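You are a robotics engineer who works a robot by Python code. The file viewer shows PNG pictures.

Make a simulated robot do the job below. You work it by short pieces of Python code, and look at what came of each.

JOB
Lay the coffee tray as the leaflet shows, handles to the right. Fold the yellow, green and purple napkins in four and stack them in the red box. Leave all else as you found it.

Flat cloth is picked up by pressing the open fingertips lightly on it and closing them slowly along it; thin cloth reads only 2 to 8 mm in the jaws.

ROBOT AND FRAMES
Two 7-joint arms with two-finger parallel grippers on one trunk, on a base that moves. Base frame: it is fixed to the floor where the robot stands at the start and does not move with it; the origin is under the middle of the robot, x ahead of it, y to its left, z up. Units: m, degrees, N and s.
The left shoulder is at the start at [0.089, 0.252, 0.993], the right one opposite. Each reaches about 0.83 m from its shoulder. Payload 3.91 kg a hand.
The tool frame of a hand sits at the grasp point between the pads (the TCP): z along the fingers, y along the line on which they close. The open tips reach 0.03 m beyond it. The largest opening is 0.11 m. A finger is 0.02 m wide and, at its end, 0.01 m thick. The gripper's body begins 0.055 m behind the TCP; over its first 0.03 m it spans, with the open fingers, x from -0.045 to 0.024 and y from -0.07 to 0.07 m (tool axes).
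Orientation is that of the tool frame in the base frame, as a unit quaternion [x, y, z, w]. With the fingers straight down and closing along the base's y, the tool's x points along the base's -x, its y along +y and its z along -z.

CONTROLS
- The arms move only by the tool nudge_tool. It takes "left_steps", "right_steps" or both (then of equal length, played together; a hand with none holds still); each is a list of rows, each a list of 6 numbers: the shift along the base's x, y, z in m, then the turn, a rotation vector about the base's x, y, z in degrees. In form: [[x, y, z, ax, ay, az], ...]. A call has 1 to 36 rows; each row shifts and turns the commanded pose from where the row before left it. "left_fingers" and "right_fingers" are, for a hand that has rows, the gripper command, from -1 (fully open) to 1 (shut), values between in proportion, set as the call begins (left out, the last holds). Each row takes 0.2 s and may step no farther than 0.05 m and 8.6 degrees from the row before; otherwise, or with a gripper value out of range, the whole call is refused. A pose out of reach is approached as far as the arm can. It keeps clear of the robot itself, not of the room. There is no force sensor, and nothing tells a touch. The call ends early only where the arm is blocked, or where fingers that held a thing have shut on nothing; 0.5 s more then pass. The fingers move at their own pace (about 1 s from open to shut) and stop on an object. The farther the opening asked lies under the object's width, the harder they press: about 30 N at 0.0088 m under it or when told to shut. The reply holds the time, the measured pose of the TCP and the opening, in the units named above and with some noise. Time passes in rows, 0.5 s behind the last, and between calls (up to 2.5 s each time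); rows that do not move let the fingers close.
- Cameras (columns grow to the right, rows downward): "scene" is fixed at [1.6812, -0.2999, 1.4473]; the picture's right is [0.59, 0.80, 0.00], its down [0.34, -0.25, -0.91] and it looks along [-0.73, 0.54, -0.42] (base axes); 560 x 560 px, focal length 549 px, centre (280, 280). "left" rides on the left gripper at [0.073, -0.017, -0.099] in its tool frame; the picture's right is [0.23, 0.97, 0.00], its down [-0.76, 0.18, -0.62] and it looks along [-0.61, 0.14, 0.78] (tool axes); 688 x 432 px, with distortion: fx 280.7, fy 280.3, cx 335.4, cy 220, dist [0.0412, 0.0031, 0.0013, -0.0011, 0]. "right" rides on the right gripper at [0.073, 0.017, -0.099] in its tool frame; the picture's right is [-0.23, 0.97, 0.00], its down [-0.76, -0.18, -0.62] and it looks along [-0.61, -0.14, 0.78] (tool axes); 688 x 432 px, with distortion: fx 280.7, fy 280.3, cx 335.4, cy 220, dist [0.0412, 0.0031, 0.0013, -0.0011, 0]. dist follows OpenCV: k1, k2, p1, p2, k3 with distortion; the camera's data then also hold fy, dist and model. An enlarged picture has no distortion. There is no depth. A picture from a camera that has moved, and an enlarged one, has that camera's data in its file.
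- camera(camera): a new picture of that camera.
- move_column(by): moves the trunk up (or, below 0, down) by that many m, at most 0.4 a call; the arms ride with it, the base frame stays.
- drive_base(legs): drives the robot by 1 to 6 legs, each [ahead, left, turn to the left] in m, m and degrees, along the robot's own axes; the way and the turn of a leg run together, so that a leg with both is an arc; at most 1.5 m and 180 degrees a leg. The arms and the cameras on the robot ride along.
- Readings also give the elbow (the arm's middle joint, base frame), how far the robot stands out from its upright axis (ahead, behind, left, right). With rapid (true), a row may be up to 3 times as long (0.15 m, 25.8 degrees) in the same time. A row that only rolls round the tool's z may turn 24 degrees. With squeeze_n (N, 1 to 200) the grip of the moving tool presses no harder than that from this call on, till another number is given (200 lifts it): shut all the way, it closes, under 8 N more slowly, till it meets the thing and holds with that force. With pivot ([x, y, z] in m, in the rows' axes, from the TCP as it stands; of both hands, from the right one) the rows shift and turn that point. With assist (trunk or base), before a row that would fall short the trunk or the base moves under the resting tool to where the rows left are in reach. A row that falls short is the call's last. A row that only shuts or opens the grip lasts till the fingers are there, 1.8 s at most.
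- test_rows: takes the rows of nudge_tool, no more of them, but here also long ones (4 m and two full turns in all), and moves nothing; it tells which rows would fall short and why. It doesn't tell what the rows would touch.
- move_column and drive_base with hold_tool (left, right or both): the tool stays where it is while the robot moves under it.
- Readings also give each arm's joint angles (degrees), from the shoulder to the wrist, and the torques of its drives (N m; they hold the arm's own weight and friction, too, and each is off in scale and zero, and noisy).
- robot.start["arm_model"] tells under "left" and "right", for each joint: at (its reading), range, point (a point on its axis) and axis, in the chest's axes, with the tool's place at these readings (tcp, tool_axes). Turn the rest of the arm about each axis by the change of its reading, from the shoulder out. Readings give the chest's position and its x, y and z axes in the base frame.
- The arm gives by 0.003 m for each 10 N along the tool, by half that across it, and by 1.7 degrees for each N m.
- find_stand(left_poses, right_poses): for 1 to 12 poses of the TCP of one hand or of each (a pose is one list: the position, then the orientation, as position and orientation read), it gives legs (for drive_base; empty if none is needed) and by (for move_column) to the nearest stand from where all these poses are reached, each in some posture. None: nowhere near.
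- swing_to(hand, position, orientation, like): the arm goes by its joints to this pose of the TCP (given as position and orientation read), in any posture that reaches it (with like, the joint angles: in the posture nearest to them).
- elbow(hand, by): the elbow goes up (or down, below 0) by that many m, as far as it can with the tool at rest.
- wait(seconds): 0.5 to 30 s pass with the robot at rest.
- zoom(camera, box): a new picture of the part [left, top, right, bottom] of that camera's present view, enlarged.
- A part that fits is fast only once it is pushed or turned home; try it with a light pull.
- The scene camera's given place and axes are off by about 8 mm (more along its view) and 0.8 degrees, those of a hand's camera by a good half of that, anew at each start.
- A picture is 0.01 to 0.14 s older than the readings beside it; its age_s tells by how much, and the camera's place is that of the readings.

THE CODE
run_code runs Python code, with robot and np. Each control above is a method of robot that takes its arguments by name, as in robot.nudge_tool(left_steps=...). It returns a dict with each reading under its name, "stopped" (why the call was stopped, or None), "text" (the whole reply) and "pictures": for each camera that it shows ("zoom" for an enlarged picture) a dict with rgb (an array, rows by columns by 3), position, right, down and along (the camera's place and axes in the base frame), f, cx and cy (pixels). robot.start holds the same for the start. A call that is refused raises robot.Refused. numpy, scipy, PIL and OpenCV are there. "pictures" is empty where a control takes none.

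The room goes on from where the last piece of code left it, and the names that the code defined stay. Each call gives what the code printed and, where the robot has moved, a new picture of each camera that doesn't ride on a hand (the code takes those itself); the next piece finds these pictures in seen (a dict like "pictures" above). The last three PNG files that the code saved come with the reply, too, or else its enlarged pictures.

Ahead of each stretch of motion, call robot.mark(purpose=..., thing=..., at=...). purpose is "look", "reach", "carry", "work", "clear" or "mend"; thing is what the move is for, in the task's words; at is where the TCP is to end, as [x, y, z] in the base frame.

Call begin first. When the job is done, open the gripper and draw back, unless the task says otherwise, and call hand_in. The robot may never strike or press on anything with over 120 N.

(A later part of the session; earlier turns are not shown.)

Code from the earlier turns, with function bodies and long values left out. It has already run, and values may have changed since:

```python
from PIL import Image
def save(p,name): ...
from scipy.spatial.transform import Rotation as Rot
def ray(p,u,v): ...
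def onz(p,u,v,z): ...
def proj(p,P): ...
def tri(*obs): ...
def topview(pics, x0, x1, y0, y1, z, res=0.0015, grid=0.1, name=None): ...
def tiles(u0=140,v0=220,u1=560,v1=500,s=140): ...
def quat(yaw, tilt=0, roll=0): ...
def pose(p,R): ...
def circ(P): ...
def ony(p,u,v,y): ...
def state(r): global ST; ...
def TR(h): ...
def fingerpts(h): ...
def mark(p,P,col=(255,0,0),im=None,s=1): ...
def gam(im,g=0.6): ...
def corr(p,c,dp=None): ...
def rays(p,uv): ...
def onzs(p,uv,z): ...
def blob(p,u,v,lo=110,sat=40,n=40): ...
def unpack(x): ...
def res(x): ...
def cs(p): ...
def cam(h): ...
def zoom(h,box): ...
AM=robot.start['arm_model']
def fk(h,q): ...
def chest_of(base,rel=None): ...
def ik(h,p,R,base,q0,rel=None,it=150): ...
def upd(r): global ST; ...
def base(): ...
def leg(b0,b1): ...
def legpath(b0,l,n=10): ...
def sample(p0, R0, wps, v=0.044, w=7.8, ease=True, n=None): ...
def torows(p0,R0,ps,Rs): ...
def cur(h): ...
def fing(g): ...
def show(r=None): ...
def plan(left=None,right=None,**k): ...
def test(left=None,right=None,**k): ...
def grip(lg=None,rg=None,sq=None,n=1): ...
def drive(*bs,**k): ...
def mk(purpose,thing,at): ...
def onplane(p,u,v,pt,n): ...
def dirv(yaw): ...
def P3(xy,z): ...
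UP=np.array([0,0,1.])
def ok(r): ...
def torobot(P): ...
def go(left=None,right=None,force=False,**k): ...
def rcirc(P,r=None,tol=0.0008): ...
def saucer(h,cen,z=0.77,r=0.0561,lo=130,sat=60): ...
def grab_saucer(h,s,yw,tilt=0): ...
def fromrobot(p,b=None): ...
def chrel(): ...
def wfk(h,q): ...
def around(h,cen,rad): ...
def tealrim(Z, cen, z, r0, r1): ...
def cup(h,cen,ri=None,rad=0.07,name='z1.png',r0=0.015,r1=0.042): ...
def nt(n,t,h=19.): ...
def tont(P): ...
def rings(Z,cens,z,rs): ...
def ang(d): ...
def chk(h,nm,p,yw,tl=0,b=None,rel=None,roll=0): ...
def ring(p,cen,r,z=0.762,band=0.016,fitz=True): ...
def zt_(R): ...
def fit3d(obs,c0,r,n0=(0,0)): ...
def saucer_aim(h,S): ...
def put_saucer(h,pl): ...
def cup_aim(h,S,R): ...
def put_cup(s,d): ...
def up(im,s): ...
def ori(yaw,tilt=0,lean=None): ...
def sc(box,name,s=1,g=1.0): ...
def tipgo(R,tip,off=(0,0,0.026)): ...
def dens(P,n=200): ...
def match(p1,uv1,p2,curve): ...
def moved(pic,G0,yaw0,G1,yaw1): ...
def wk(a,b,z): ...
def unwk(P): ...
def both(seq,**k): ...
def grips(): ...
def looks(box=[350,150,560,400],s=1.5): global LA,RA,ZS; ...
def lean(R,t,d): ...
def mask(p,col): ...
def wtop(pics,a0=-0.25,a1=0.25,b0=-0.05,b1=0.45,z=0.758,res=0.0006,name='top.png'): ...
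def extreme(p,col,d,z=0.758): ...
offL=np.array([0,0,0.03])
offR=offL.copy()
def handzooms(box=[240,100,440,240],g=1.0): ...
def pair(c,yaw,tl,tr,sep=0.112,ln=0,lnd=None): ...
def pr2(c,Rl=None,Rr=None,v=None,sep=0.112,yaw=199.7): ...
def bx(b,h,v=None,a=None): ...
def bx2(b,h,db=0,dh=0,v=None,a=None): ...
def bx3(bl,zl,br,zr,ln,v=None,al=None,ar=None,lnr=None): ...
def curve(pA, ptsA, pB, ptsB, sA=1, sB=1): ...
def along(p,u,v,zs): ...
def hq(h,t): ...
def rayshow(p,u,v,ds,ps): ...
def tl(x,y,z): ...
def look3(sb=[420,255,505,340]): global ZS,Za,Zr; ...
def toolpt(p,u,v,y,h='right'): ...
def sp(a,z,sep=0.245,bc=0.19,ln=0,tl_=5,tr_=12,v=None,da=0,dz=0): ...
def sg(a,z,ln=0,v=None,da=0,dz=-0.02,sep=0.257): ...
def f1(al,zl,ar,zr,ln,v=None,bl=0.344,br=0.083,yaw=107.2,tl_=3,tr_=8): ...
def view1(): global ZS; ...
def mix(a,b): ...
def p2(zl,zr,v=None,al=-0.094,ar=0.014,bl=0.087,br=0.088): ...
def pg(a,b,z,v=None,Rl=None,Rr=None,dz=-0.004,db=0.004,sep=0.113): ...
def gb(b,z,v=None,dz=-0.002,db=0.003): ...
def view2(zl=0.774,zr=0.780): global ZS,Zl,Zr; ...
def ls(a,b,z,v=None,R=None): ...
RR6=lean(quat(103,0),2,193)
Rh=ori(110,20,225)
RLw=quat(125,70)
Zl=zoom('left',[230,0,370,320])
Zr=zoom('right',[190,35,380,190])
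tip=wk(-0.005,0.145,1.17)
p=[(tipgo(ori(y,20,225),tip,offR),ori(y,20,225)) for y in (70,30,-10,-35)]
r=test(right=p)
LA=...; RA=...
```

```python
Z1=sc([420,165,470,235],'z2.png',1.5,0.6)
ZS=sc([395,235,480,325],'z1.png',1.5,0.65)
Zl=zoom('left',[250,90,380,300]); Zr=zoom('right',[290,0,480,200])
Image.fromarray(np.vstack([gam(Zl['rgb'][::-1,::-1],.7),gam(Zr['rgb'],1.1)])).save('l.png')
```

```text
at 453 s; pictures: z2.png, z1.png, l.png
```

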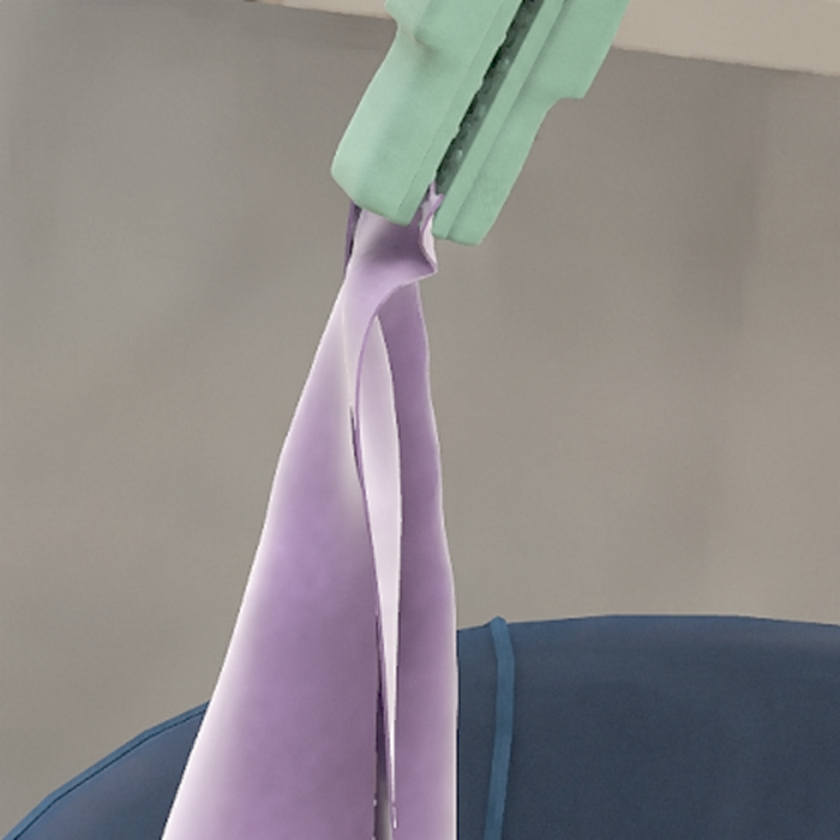

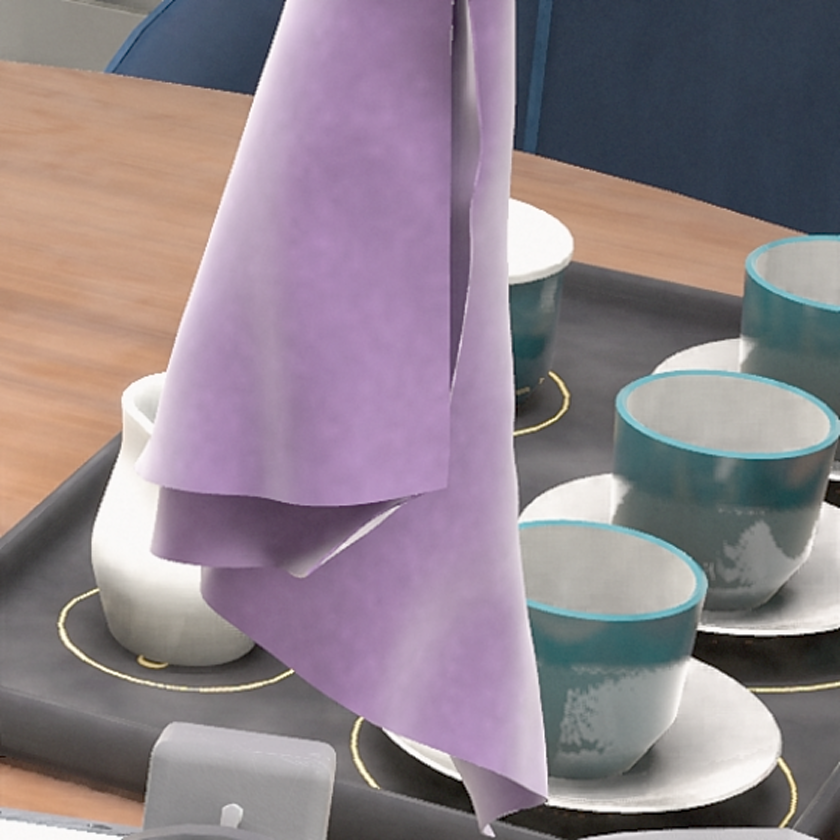

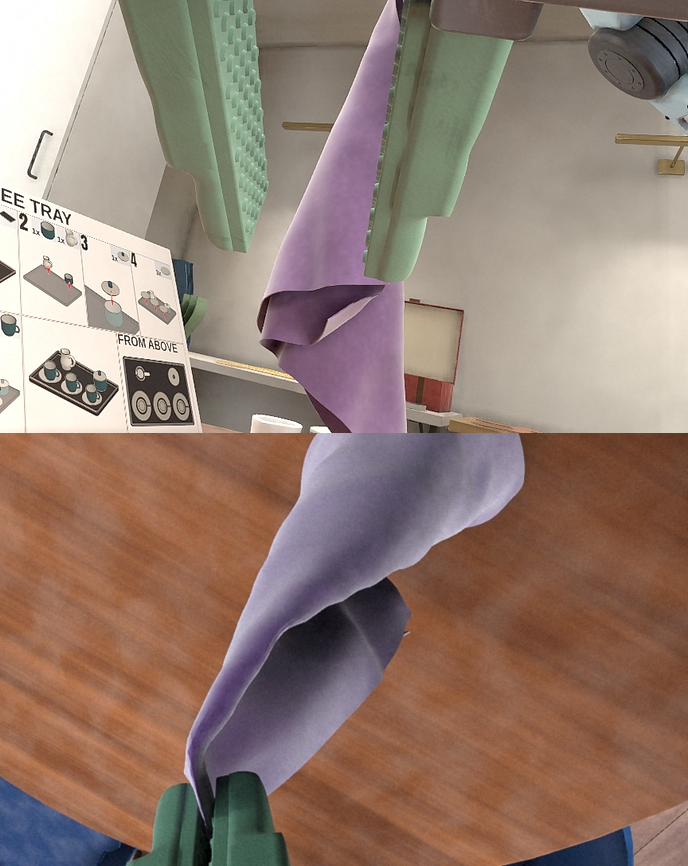

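```python
print(np.array(AM['right']['range']).round().tolist()); print(np.array(AM['left']['range']).round().tolist())
def rq(t,ln=0,yaw=289.7): return lean(quat(yaw,t),ln,199.7)
for yaw in (289.7,300):
  for t in (35,45,55):
    w=[(wk(-0.07,0.11,1.10),rq(t,5,yaw)),(wk(-0.12,0.09,1.05),rq(t,0,yaw)),(wk(0.06,0.09,0.86),rq(t,0,yaw)),(wk(-0.08,0.09,0.79),rq(min(t,40),25,yaw))]
    print(yaw,t,end=' '); test(right=[(tipgo(R,p,offR),R) for p,R in w])
```

```text
[[-66.0, 170.0], [-23.0, 147.0], [-147.0, 147.0], [2.0, 144.0], [-164.0, 164.0], [-115.0, 115.0], [-172.0, 172.0]]
[[-66.0, 170.0], [-23.0, 147.0], [-147.0, 147.0], [2.0, 144.0], [-164.0, 164.0], [-115.0, 115.0], [-172.0, 172.0]]
289.7 35 20 rows: right hand would fall short: row 18 (row 18: joint 3, 7 at its end (1 is at the shoulder); short by 0.014 m and 2.0 degrees; another posture of the arm reaches the last pose; with assist the robot looks for a place from which the rows are in reach)
289.7 45 21 rows: every row is in reach
289.7 55 22 rows: every row is in reach
300 35 19 rows: every row is in reach
300 45 20 rows: every row is in reach
300 55 21 rows: every row is in reach
at 453 s; pictures: scene
```

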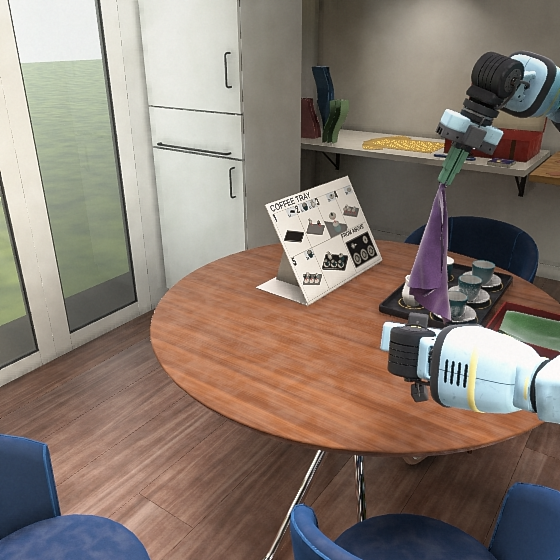

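```python
gl,gr=grips(); RRc=TR('right')[1]
print(proj(Z1,[gr+RRc.apply([-0.01,0,0])])*1.5,'obs (424,229)')
def fl(u,v): return (687-u,432-v)
so=np.array([12,3.])
for nm,l,s_ in [('P4',(386,284),(447,489)),('P2',(322,342),(302,577)),('fold',(263,298),(137,475))]:
    X,e=tri((Zl,*fl(*l)),(ZS,s_[0]/1.5+so[0],s_[1]/1.5+so[1])); print(nm,unwk(X),np.round(e,4))
X,e=tri((Zr,408,632-433),(ZS,447/1.5+so[0],489/1.5+so[1])); print('P4 by right',unwk(X),e)
for nm,(u,v) in dict(a=(330,505),b=(240,495)).items():
    print(nm,[unwk(onz(ZS,u/1.5+so[0],v/1.5+so[1],z)) for z in (0.905,0.915)])
```

```text
[[448.0324 225.6995]] obs (424,229)
P4 [-0.0258  0.1462  0.9418] [0.0002 0.0002]
P2 [0.0079 0.1364 0.9059] [0.001 0.001]
fold [0.0493 0.1385 0.9232] [0.0019 0.0019]
P4 by right [-0.0261  0.1543  0.9456] [0.0017582728285279626, 0.0017582728285277527]
a [array([0.0179, 0.0924, 0.905 ]), array([0.0114, 0.1133, 0.915 ])]
b [array([0.0385, 0.0992, 0.905 ]), array([0.0316, 0.12  , 0.915 ])]
at 453 s; pictures: none, as the robot has not moved
```

```python
ims=[zoom('scene',[428,178,458,238])['rgb'].astype(float) for _ in range(2)]
im=np.mean(ims,0); c=im[40:560,170:400]
c=np.clip((c-30)*255/170,0,255).astype(np.uint8)
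Image.fromarray(c).resize((c.shape[1]*2,c.shape[0]*2),Image.BICUBIC).save('a.png')
Zr2=zoom('right',[300,70,410,180]); Image.fromarray(up(gam(Zr2['rgb'],.9),1.5)).save('b.png')
Z3=sc([420,215,465,295],'z1.png',1.7,0.8)
```

```text
at 453 s; pictures: a.png, b.png, z1.png
```

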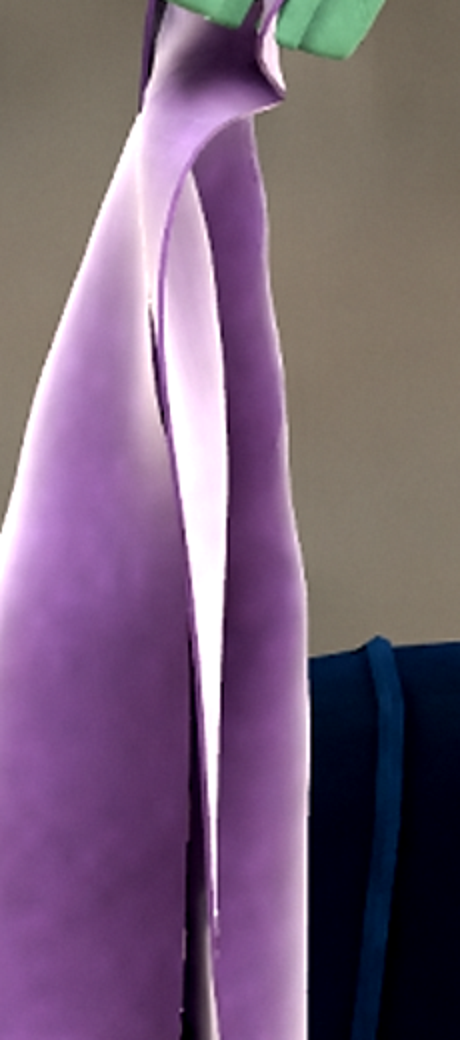

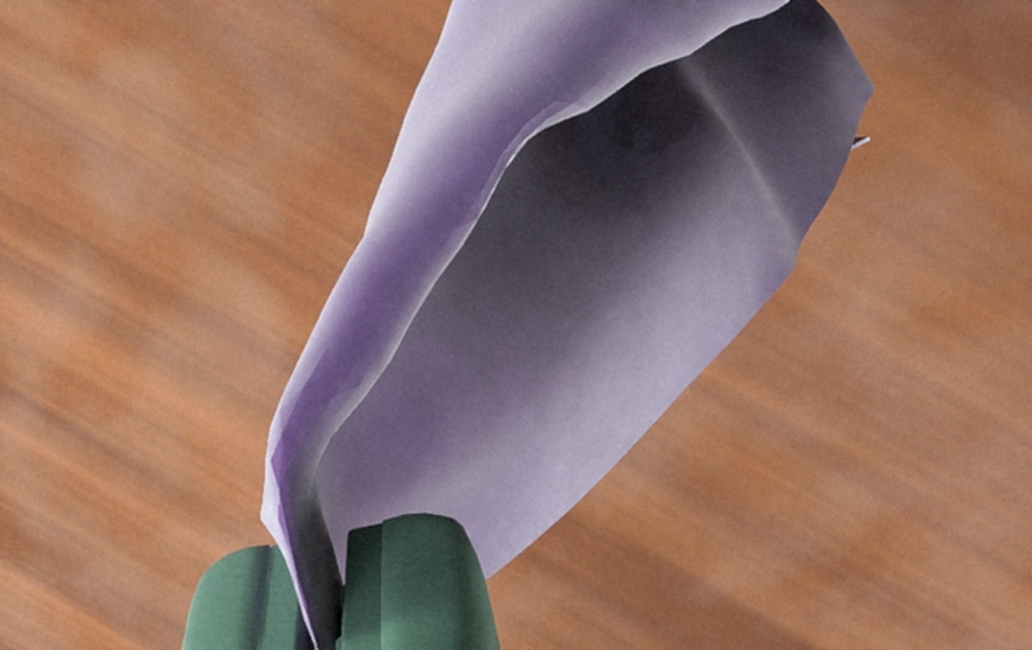

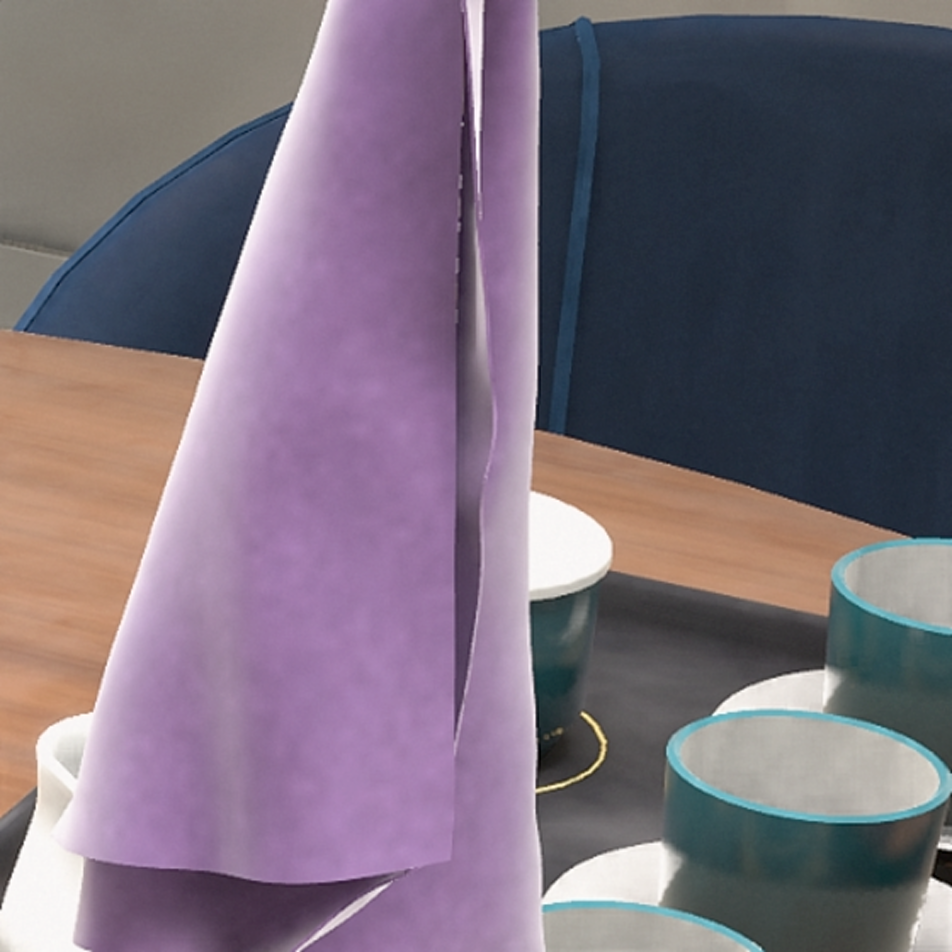

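```python
Rh=ori(-64,26,232); tip=wk(0.03,0.165,1.17)
RLa=quat(178,76); C=wk(0.013,0.178,0.943); fz=RLa.apply([0,0,1])
pre=C-0.07*fz+0.008*UP
a=dict(right=[(tipgo(Rh,tip,offR),Rh)],left=[(tipgo(quat(152,72),wk(-0.055,0.27,0.95),offL),quat(152,72)),(tipgo(RLa,pre,offL),RLa)])
r=test(**a)
if ok(r):
    mk('reach','purple napkin, neighbouring corner',tipgo(RLa,C+0.02*fz,offL))
    go(**a,w=5,lg=0.02)
    LA=cam('left');RA=cam('right'); Image.fromarray(np.vstack([gam(LA['rgb'][::-1,::-1],.8),gam(RA['rgb'],.8)])).save('l.png')
    ZS=sc([370,225,480,335],'z1.png',1.5,0.65)
```

```text
8 rows: left hand would fall short: row 6, 7, 8 (row 6: joint 4 at its end (1 is at the shoulder); short by 0.016 m and 5.0 degrees; the last pose is in reach with the trunk moved by 0.1 m; with assist the robot looks for a place from which the rows are in reach)
right hand would fall short: row 6, 7 (row 6: the arm would meet the robot's body; short by 0.005 m and 4.0 degrees; the last pose is in reach with the trunk moved by 0.05 m; with assist the robot looks for a place from which the rows are in reach)
at 453 s; pictures: scene
```

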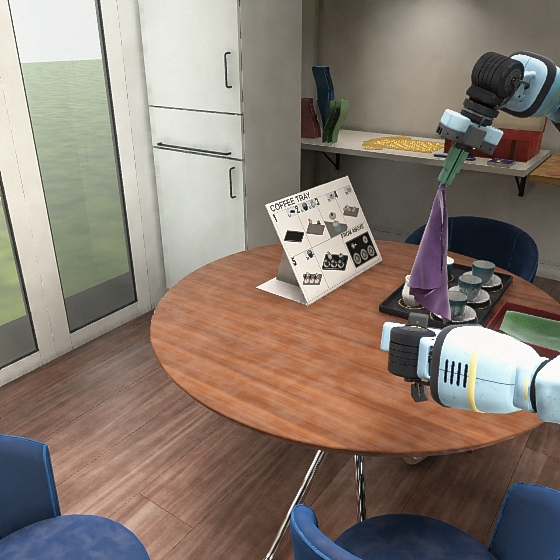

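```python
for (ta,tb,yw,ln,ld,h,t) in [(0.06,0.13,-66,30,235,174,75),(0.06,0.14,-70,35,240,172,72),(0.07,0.13,-70,35,235,172,72),(0.05,0.12,-70,28,235,170,72)]:
    Rh=ori(yw,ln,ld); tip=wk(ta,tb,1.17); RLa=quat(h,t); C=wk(ta-0.017,tb+0.013,0.943); fz=RLa.apply([0,0,1]); pre=C-0.06*fz+0.008*UP
    print(ta,tb,yw,ln,ld,h,t,end=' ')
    test(right=[(tipgo(Rh,tip,offR),Rh)],left=[(tipgo(quat(150,72),wk(-0.04,0.26,0.95),offL),quat(150,72)),(tipgo(RLa,pre,offL),RLa)],w=5)
```

```text
0.06 0.13 -66 30 235 174 75 11 rows: left hand would fall short: row 9, 10, 11 (row 9: joint 4 at its end (1 is at the shoulder); short by 0.004 m and 1.0 degrees; the last pose is in reach with the trunk moved by 0.05 m; with assist the robot looks for a place from which the rows are in reach)
0.06 0.14 -70 35 240 172 72 11 rows: left hand would fall short: row 10, 11 (row 10: joint 4 at its end (1 is at the shoulder); short by 0.01 m and 2.0 degrees; the last pose is in reach with the trunk moved by 0.05 m; with assist the robot looks for a place from which the rows are in reach)
0.07 0.13 -70 35 235 172 72 11 rows: every row is in reach
0.05 0.12 -70 28 235 170 72 11 rows: left hand would fall short: row 10, 11 (row 10: joint 4 at its end (1 is at the shoulder); short by 0.022 m and 4.0 degrees; the last pose is in reach with the trunk moved by 0.05 m; with assist the robot looks for a place from which the rows are in reach)
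at 453 s; pictures: scene
```

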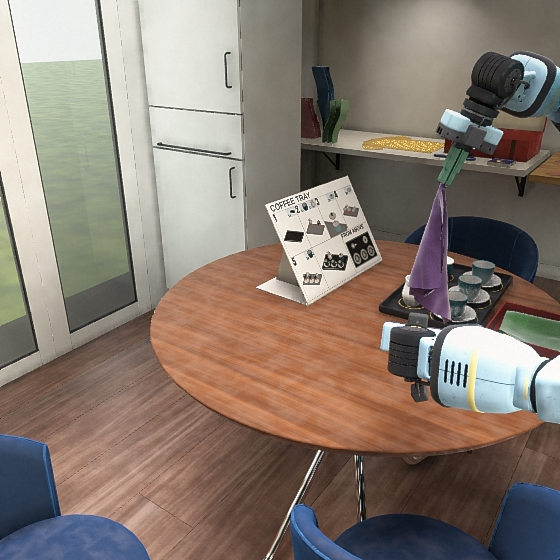

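```python
ta,tb=0.09,0.135
Rh=ori(-68,36,235); tip=wk(ta,tb,1.17); RLa=quat(174,73); C=wk(ta-0.017,tb+0.013,0.943); fz=RLa.apply([0,0,1]); pre=C-0.065*fz+0.008*UP
a=dict(right=[(tipgo(Rh,tip,offR),Rh)],left=[(tipgo(quat(150,72),wk(-0.03,0.26,0.95),offL),quat(150,72)),(tipgo(RLa,pre,offL),RLa)])
r=test(**a,w=4)
if ok(r):
    mk('reach','purple napkin, neighbouring corner',tipgo(RLa,C+0.02*fz,offL))
    go(**a,w=4,lg=0.02)
    LA=cam('left');RA=cam('right'); Image.fromarray(np.vstack([gam(LA['rgb'][::-1,::-1],.8),gam(RA['rgb'],.8)])).save('l.png')
    ZS=sc([350,215,460,325],'z1.png',1.5,0.65)
```

```text
14 rows: every row is in reach
t 457.1 stopped None base [1.4276, 0.9118, -160.3] chest [1.3726, 0.8947, 1.0881]
  left [1.0119, 0.571, 0.979] yaw -186.1 tilt 73.0 gap 0.0198 q [116.3, 67.8, -94.7, 141.1, 10.4, -48.8, 80.5] elb [1.395, 0.321, 1.0619]
  right [0.9109, 0.6027, 1.1939] yaw -73.9 tilt 35.9 gap 0.0019 q [154.4, -4.1, -91.4, 57.4, -77.1, 72.7, 153.1] elb [1.0301, 0.9839, 1.258]
at 458 s; pictures: scene, l.png, z1.png
```

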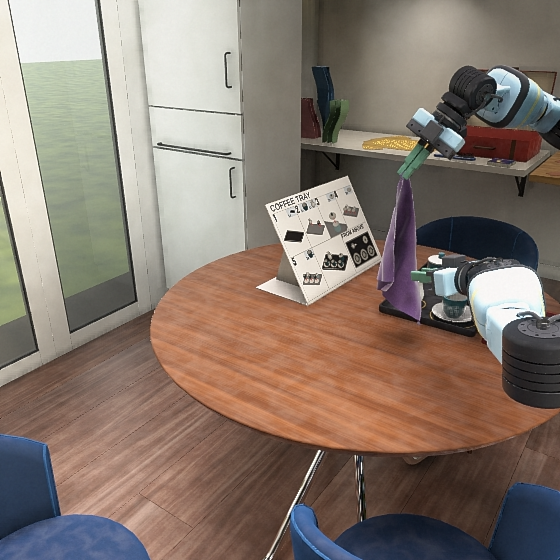

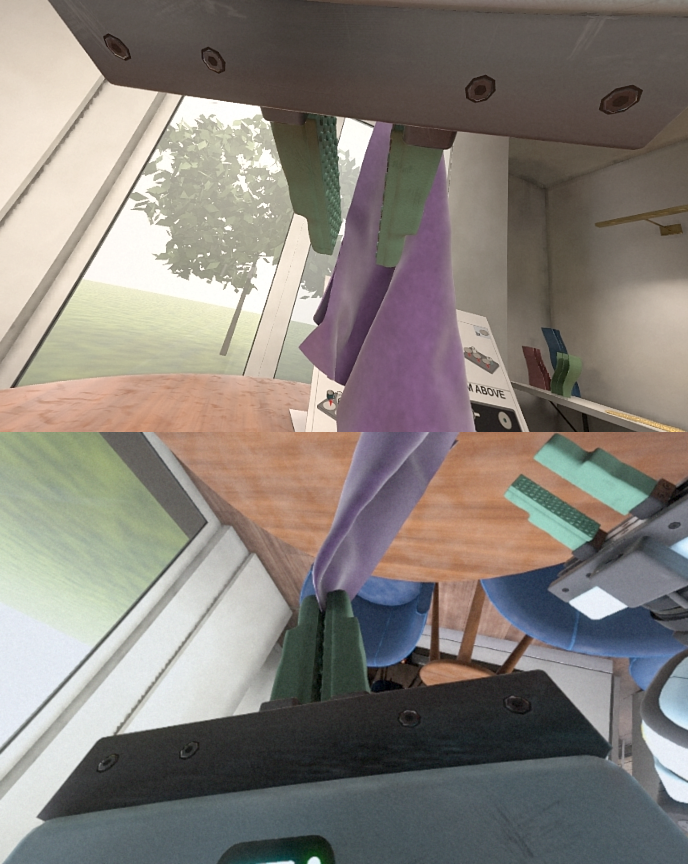

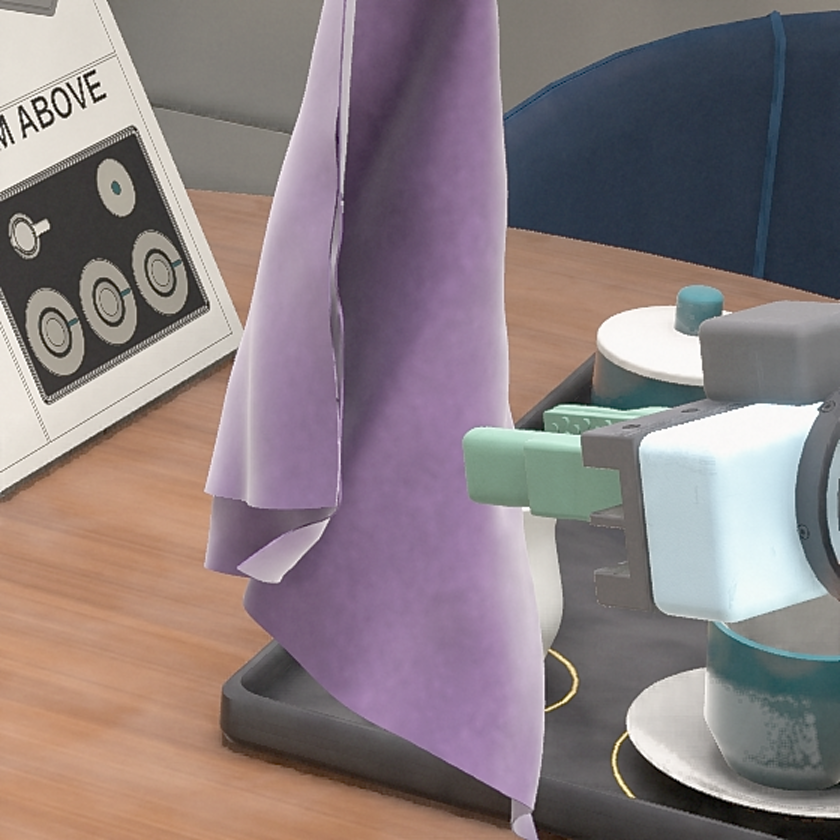

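```python
Zl=zoom('left',[270,40,410,260]); Image.fromarray(up(gam(Zl['rgb'][::-1,::-1],.65),1.9)).save('a.png')
ZS=sc([368,245,418,305],'z1.png',1.5,0.7)
Z3=sc([378,170,428,260],'z2.png',1.5,0.7)
```

```text
at 459 s; pictures: a.png, z1.png, z2.png
```

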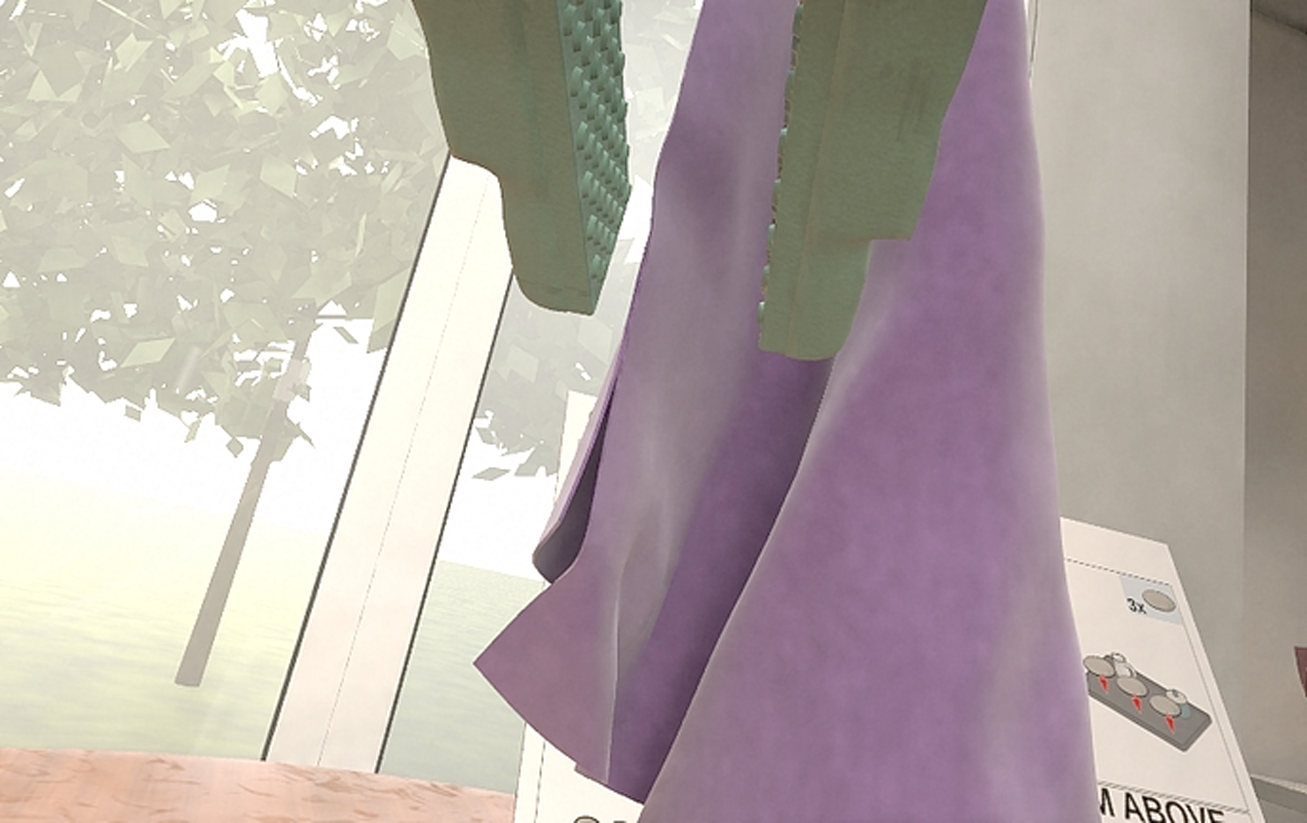

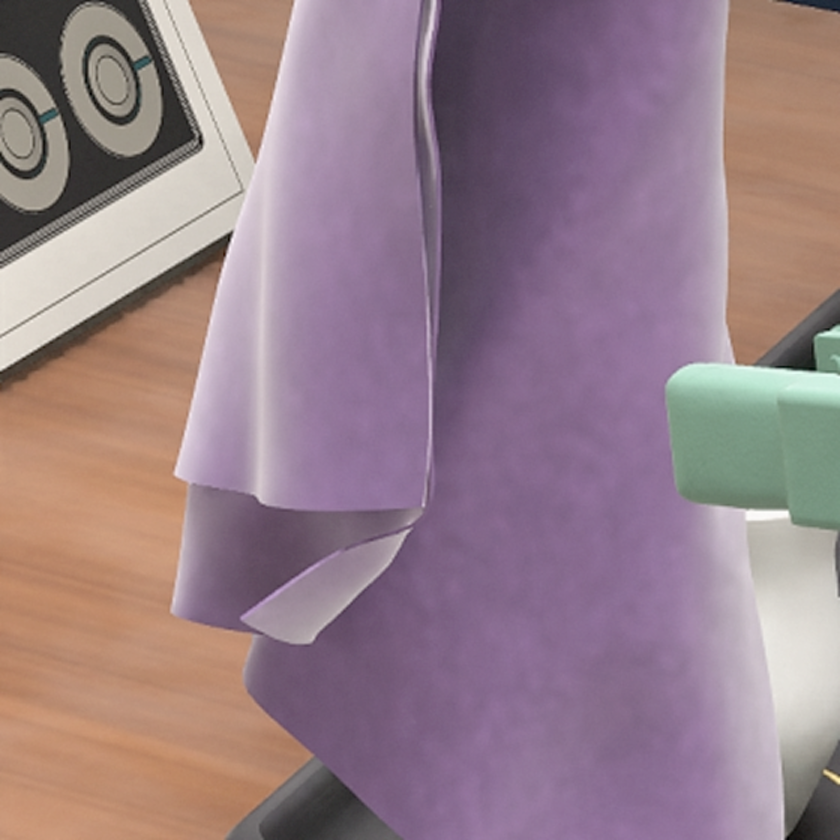

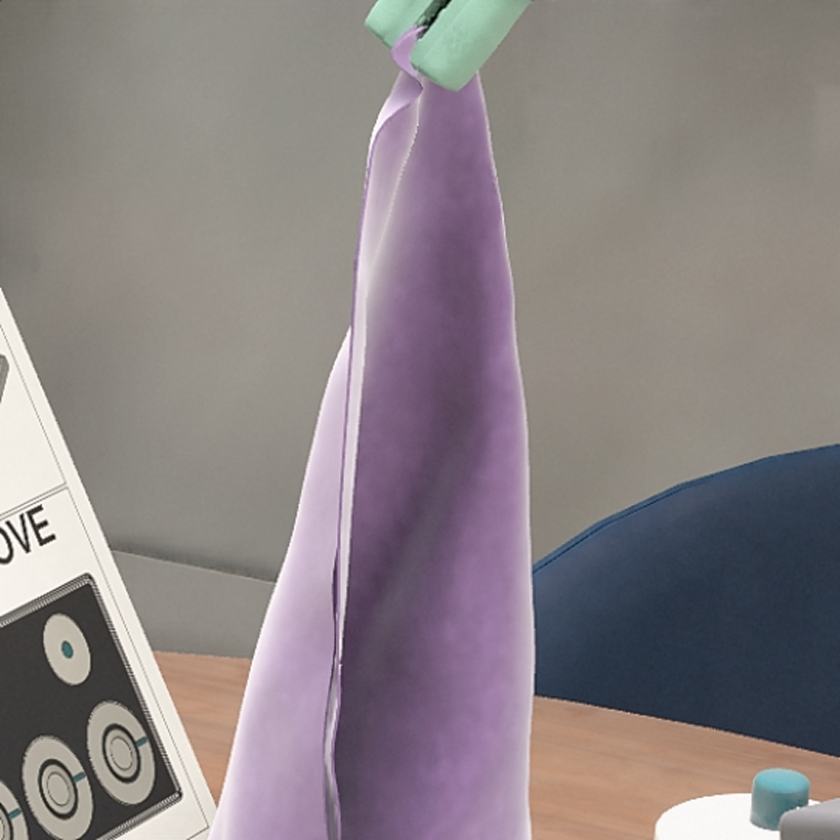

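```python
gl,gr=grips(); RLc=TR('left')[1]
pp=proj(ZS,[gl+RLc.apply([x,0.02,0]) for x in(0.01,-0.01)])*1.5; print(pp,'obs (678,497),(668,378)')
so=(pp.mean(0)-np.array([673,437]))/1.5; print(so)
P={}
for nm,l,s_ in [('tip',(475,663),(242,620)),('cb',(610,780),(312,642)),('up',(578,562),(412,528)),('P2',(612,400),(425,507))]:
    X,e=tri((Zl,*fl(l[0]/1.9,l[1]/1.9)),(ZS,s_[0]/1.5+so[0],s_[1]/1.5+so[1])); P[nm]=X; print(nm,unwk(X),np.round(e,4),'tool',RLc.inv().apply(X-gl).round(3))
n=np.cross(P['cb']-P['tip'],P['up']-P['tip']); n/=np.linalg.norm(n); print('normal',n,np.degrees(np.arctan2(n[1],n[0])))
for k in('cb','up'):
    d=P[k]-P['tip']; print(k,np.linalg.norm(d).round(3),'heading',np.degrees(np.arctan2(d[1],d[0])).round(),'elev',np.degrees(np.arcsin(d[2]/np.linalg.norm(d))).round())
```

```text
[[704.3537 526.7409]
 [690.0852 398.1383]] obs (678,497),(668,378)
[16.1463 16.9597]
tip [0.1023 0.1698 0.9101] [0.0004 0.0004] tool [0.034 0.032 0.094]
cb [0.1022 0.1393 0.8945] [0.0009 0.0009] tool [0.045 0.004 0.111]
up [0.0774 0.1627 0.9308] [0.001 0.001] tool [0.02  0.015 0.069]
P2 [0.0675 0.1718 0.9494] [0.0104 0.0104] tool [0.006 0.019 0.051]
normal [ 0.7334 -0.1069 -0.6713] -8.294113639144598
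cb 0.034 heading 109.0 elev -27.0
up 0.033 heading 36.0 elev 39.0
at 459 s; pictures: none, as the robot has not moved
```

```python
z=P['cb']-P['tip']; z/=np.linalg.norm(z); x=-(P['up']-P['tip']); x-=z*(x@z); x/=np.linalg.norm(x); y=np.cross(z,x)
RLa=Rot.from_matrix(np.c_[x,y,z]); print(x.round(2),y.round(2),z.round(2))
GT=P['tip']+0.018*z-0.008*x
pre=GT-0.045*z
Rm=quat(140,68)
p=[(tipgo(Rm,wk(0.035,0.235,0.955),offL),Rm),(tipgo(RLa,pre,offL),RLa)]
r=test(left=p+[(tipgo(RLa,GT,offL),RLa)])
if ok(r):
    mk('reach','purple napkin, neighbouring corner',tipgo(RLa,GT,offL))
    go(left=p,lg=0.022,w=7)
    Zl=zoom('left',[230,60,450,260]); Image.fromarray(up(gam(Zl['rgb'][::-1,::-1],.75),1.5)).save('a.png')
    ZS=sc([355,255,425,325],'z1.png',1.4,0.7)
```

```text
[-0.61 -0.53 -0.58] [-0.73  0.11  0.67] [-0.3   0.84 -0.46]
16 rows: every row is in reach
t 464.4 stopped None base [1.4276, 0.9118, -160.3] chest [1.3731, 0.8947, 1.0897]
  left [0.9237, 0.5071, 0.9416] yaw 81.8 tilt 62.9 gap 0.0229 q [85.6, 34.6, -29.8, 71.4, 108.1, -89.0, -114.2] elb [1.2689, 0.403, 0.9359]
  right [0.9112, 0.6027, 1.1946] yaw -73.9 tilt 35.9 gap 0.0019 q [154.3, -4.0, -91.4, 57.5, -77.1, 72.6, 153.0] elb [1.03, 0.9841, 1.2592]
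at 464 s; pictures: scene, a.png, z1.png
```

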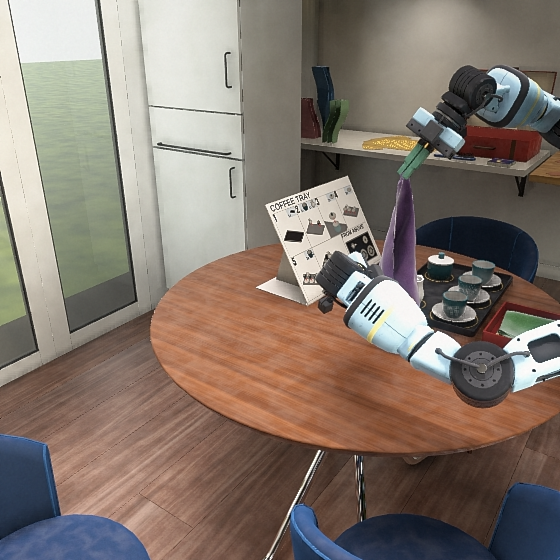

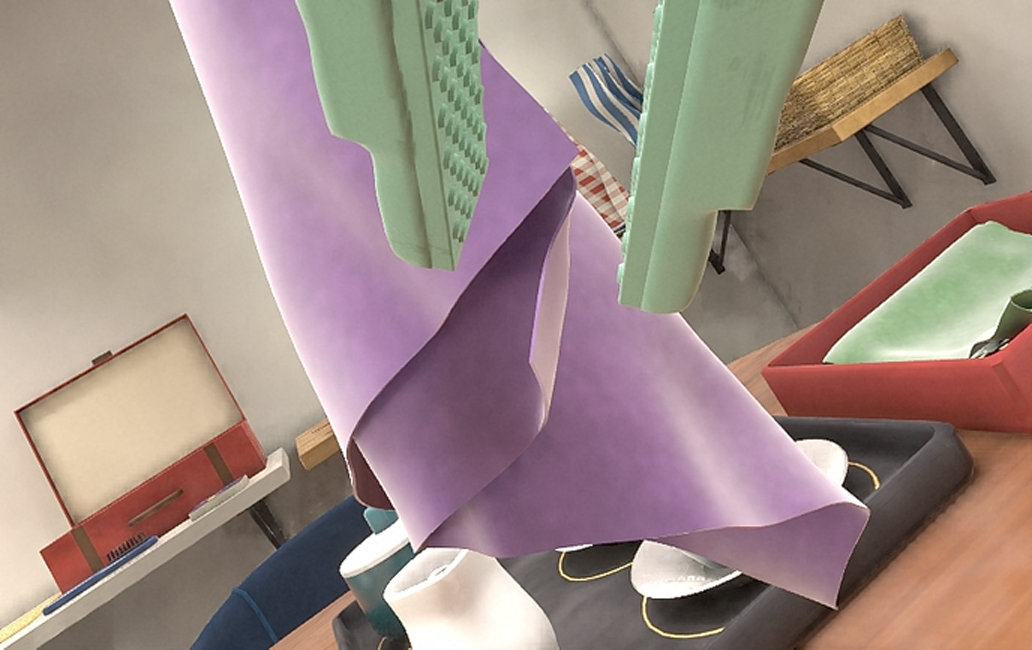

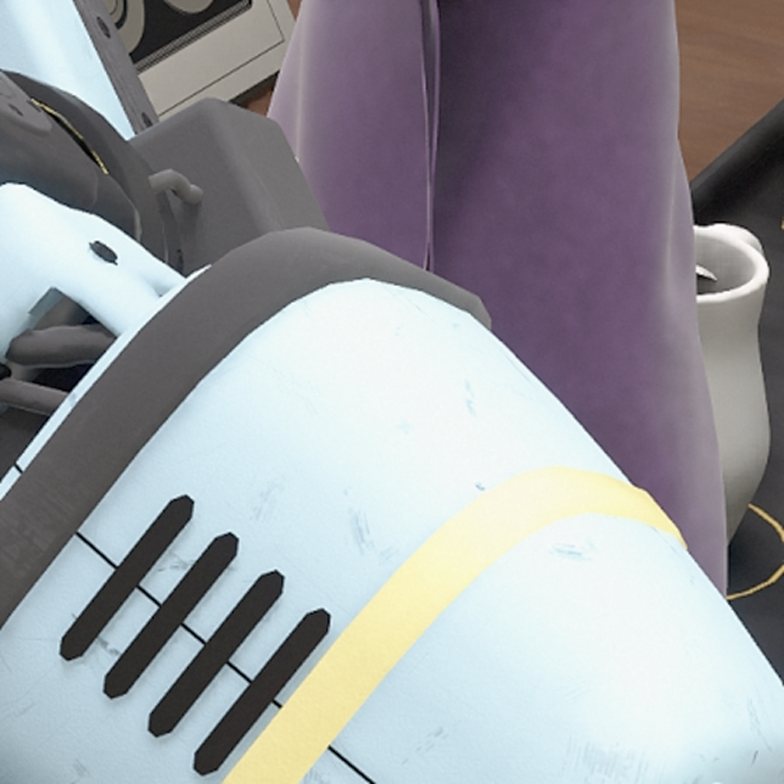

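```python
gl,gr=grips(); RLc=TR('left')[1]
for k in P: uv=proj(Zl,[P[k]])[0]; print(k,np.array(fl(*uv))*1.5,RLc.inv().apply(P[k]-gl).round(3))
o,d=ray(Zl,*fl(530/1.5,360/1.5)); o=RLc.inv().apply(o-gl); d=RLc.inv().apply(d); t=o+d*(0.027-o[2])/d[2]; print('tip in tool at z=0.027',t.round(4))
GT=gl+RLc.apply([t[0]-0.008,t[1]-0.001,0.045])
if abs(t[0]-0.008)<0.008 and abs(t[1])<0.008:
    go(left=[(tipgo(RLa,GT,offL),RLa,0.009)],lg=0.018,quiet=True)
    Zl=zoom('left',[250,110,430,280]); Image.fromarray(up(gam(Zl['rgb'][::-1,::-1],.75),1.5)).save('a.png')
    Zr=around('right',GT,0.05); Image.fromarray(Zr['rgb']).save('b.png')
```

```text
tip [532.0522 364.7799] [0.009 0.    0.028]
cb [532.0915 438.5877] [0.009 0.    0.062]
up [571.3302 197.4763] [-0.024  0.     0.025]
P2 [575.6507  76.11  ] [-0.039  0.003  0.008]
tip in tool at z=0.027 [0.0088 0.0008 0.027 ]
at 466 s; pictures: scene, a.png, b.png
```

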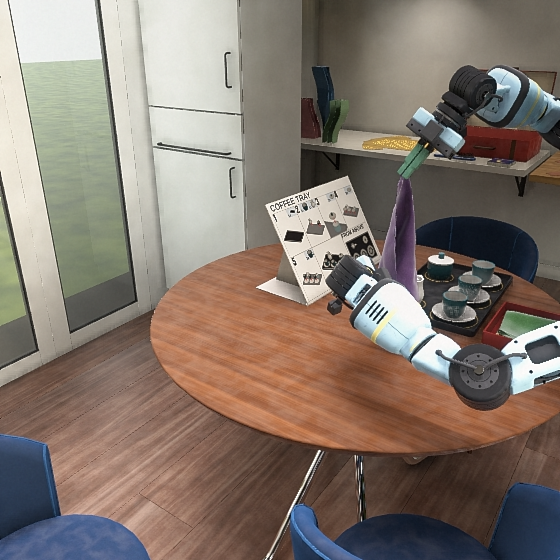

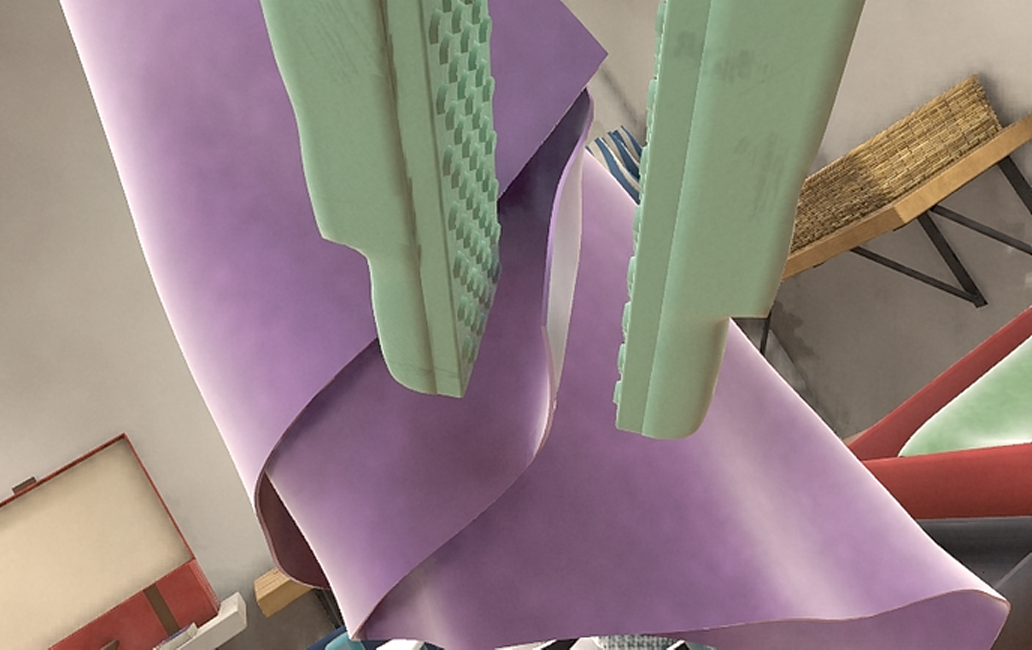

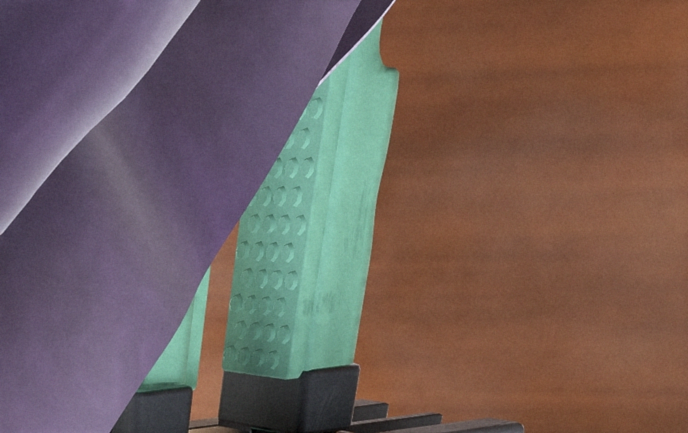

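```python
gl,gr=grips(); RLc=TR('left')[1]
o,d=ray(Zl,*fl(546/1.5,325/1.5)); o=RLc.inv().apply(o-gl); d=RLc.inv().apply(d); print([ (o+d*(xx-o[0])/d[0]).round(4) for xx in (0.006,0.009)])
grip(lg=0.0,sq=200)
Zl=zoom('left',[250,110,430,280]); Image.fromarray(up(gam(Zl['rgb'][::-1,::-1],.75),1.3)).save('a.png')
gl,gr=grips(); print(unwk(gl),unwk(gr),np.linalg.norm(gl-gr))
BC=0.24
def sq_(a,z,ln=0,v=None,tr=52,yr=298,sep=0.245,da=0,dz=0,tl_=3,lnr=None):
    s=(wk(a,BC+sep/2,z),lean(quat(109.7,tl_),ln,199.7),wk(a+da,BC-sep/2,z+dz),lean(quat(yr,tr),ln if lnr is None else lnr,199.7)); return s+((v,) if v else ())
mid=(wk(0.03,0.27,0.985),lean(quat(109.7,40),10,199.7),wk(0.02,0.125,1.135),lean(quat(296,38),20,199.7),0.025)
test(**both([mid,sq_(-0.11,1.08,5)]))
test(**both([sq_(-0.11,1.08,5),sq_(-0.04,0.95),sq_(0.06,0.865),sq_(-0.11,0.78,25,tr=40)]))
```

```text
[array([ 0.006 , -0.0003, -0.0141]), array([ 0.009 , -0.001 , -0.0187])]
gaps 0.0018 0.0019 None
[0.0949 0.152  0.9067] [0.0895 0.1344 1.1703] 0.2642712804262263
13 rows: every row is in reach
24 rows: every row is in reach
at 467 s; pictures: scene, a.png
```

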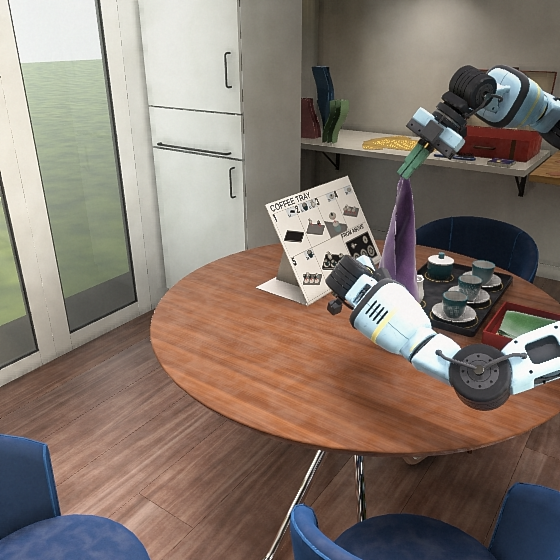

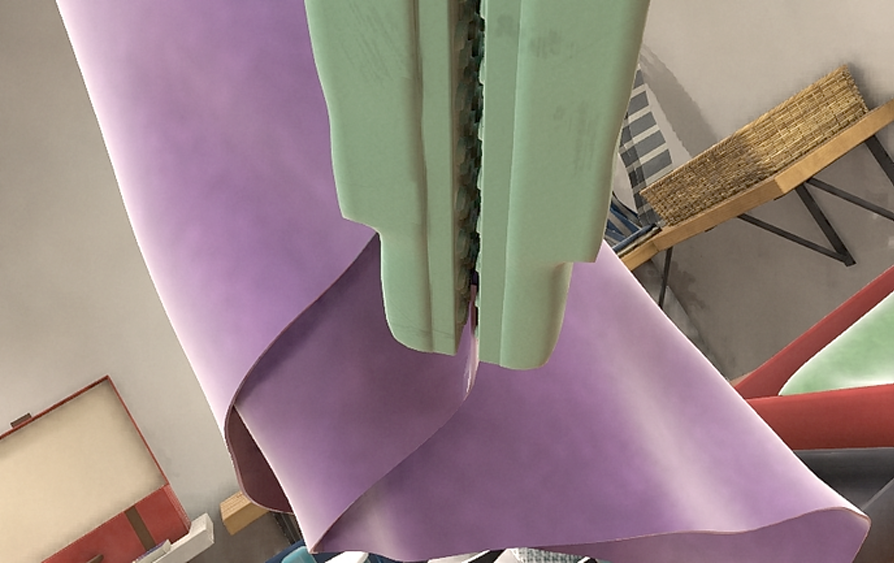

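```python
mk('work','spread the purple napkin',wk(-0.11,BC,1.11))
go(**both([mid,sq_(-0.11,1.08,5,v=0.025)]))
looks([370,190,550,420],1.5)
```

```text
t 470.9 stopped None base [1.4276, 0.9118, -160.3] chest [1.3727, 0.8948, 1.0892]
  left [1.17, 0.4403, 1.1105] yaw -250.3 tilt 6.0 gap 0.0018 q [139.5, 70.5, -69.5, 114.3, 111.7, -115.1, -39.4] elb [1.422, 0.3221, 1.1321]
  right [1.0734, 0.6933, 1.0988] yaw -61.8 tilt 51.5 gap 0.0019 q [134.8, 23.6, -80.7, 109.3, -66.0, 48.5, 164.8] elb [0.9481, 1.125, 1.1581]
at 471 s; pictures: scene, l.png, z1.png
```

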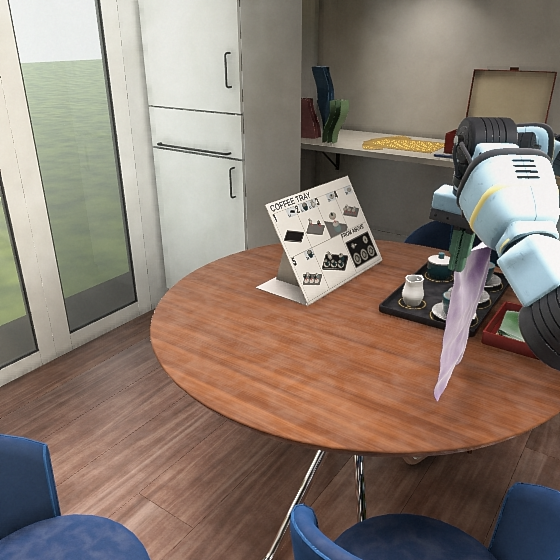

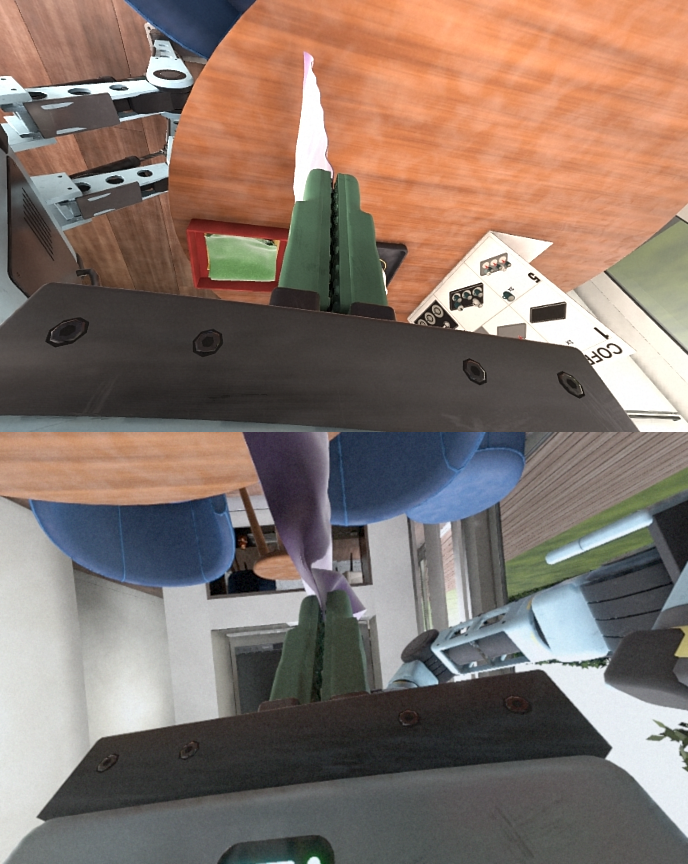

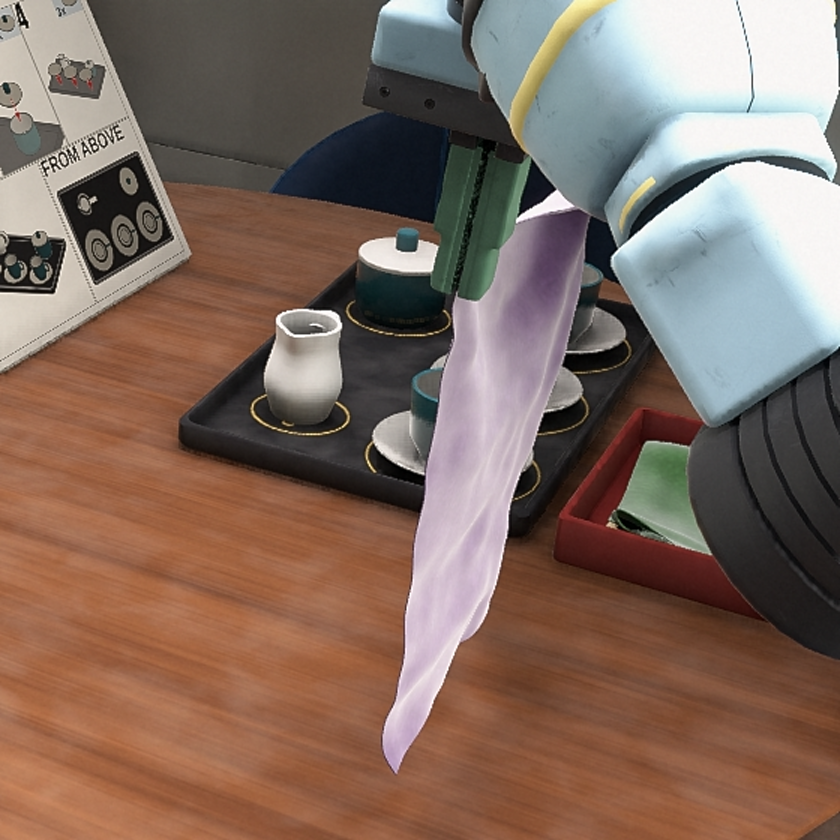

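```python
ZS=sc([410,300,500,410],'z1.png',1.4,1.0)
Zr=zoom('right',[230,20,420,220]); Za=zoom('left',[230,30,400,300]); Image.fromarray(np.vstack([gam(Zr['rgb'][::-1,::-1],.7),gam(Za['rgb'],2.0)])).save('l.png')
Z3=sc([445,230,505,290],'z2.png',1.2,0.9)
```

```text
at 473 s; pictures: z1.png, l.png, z2.png
```

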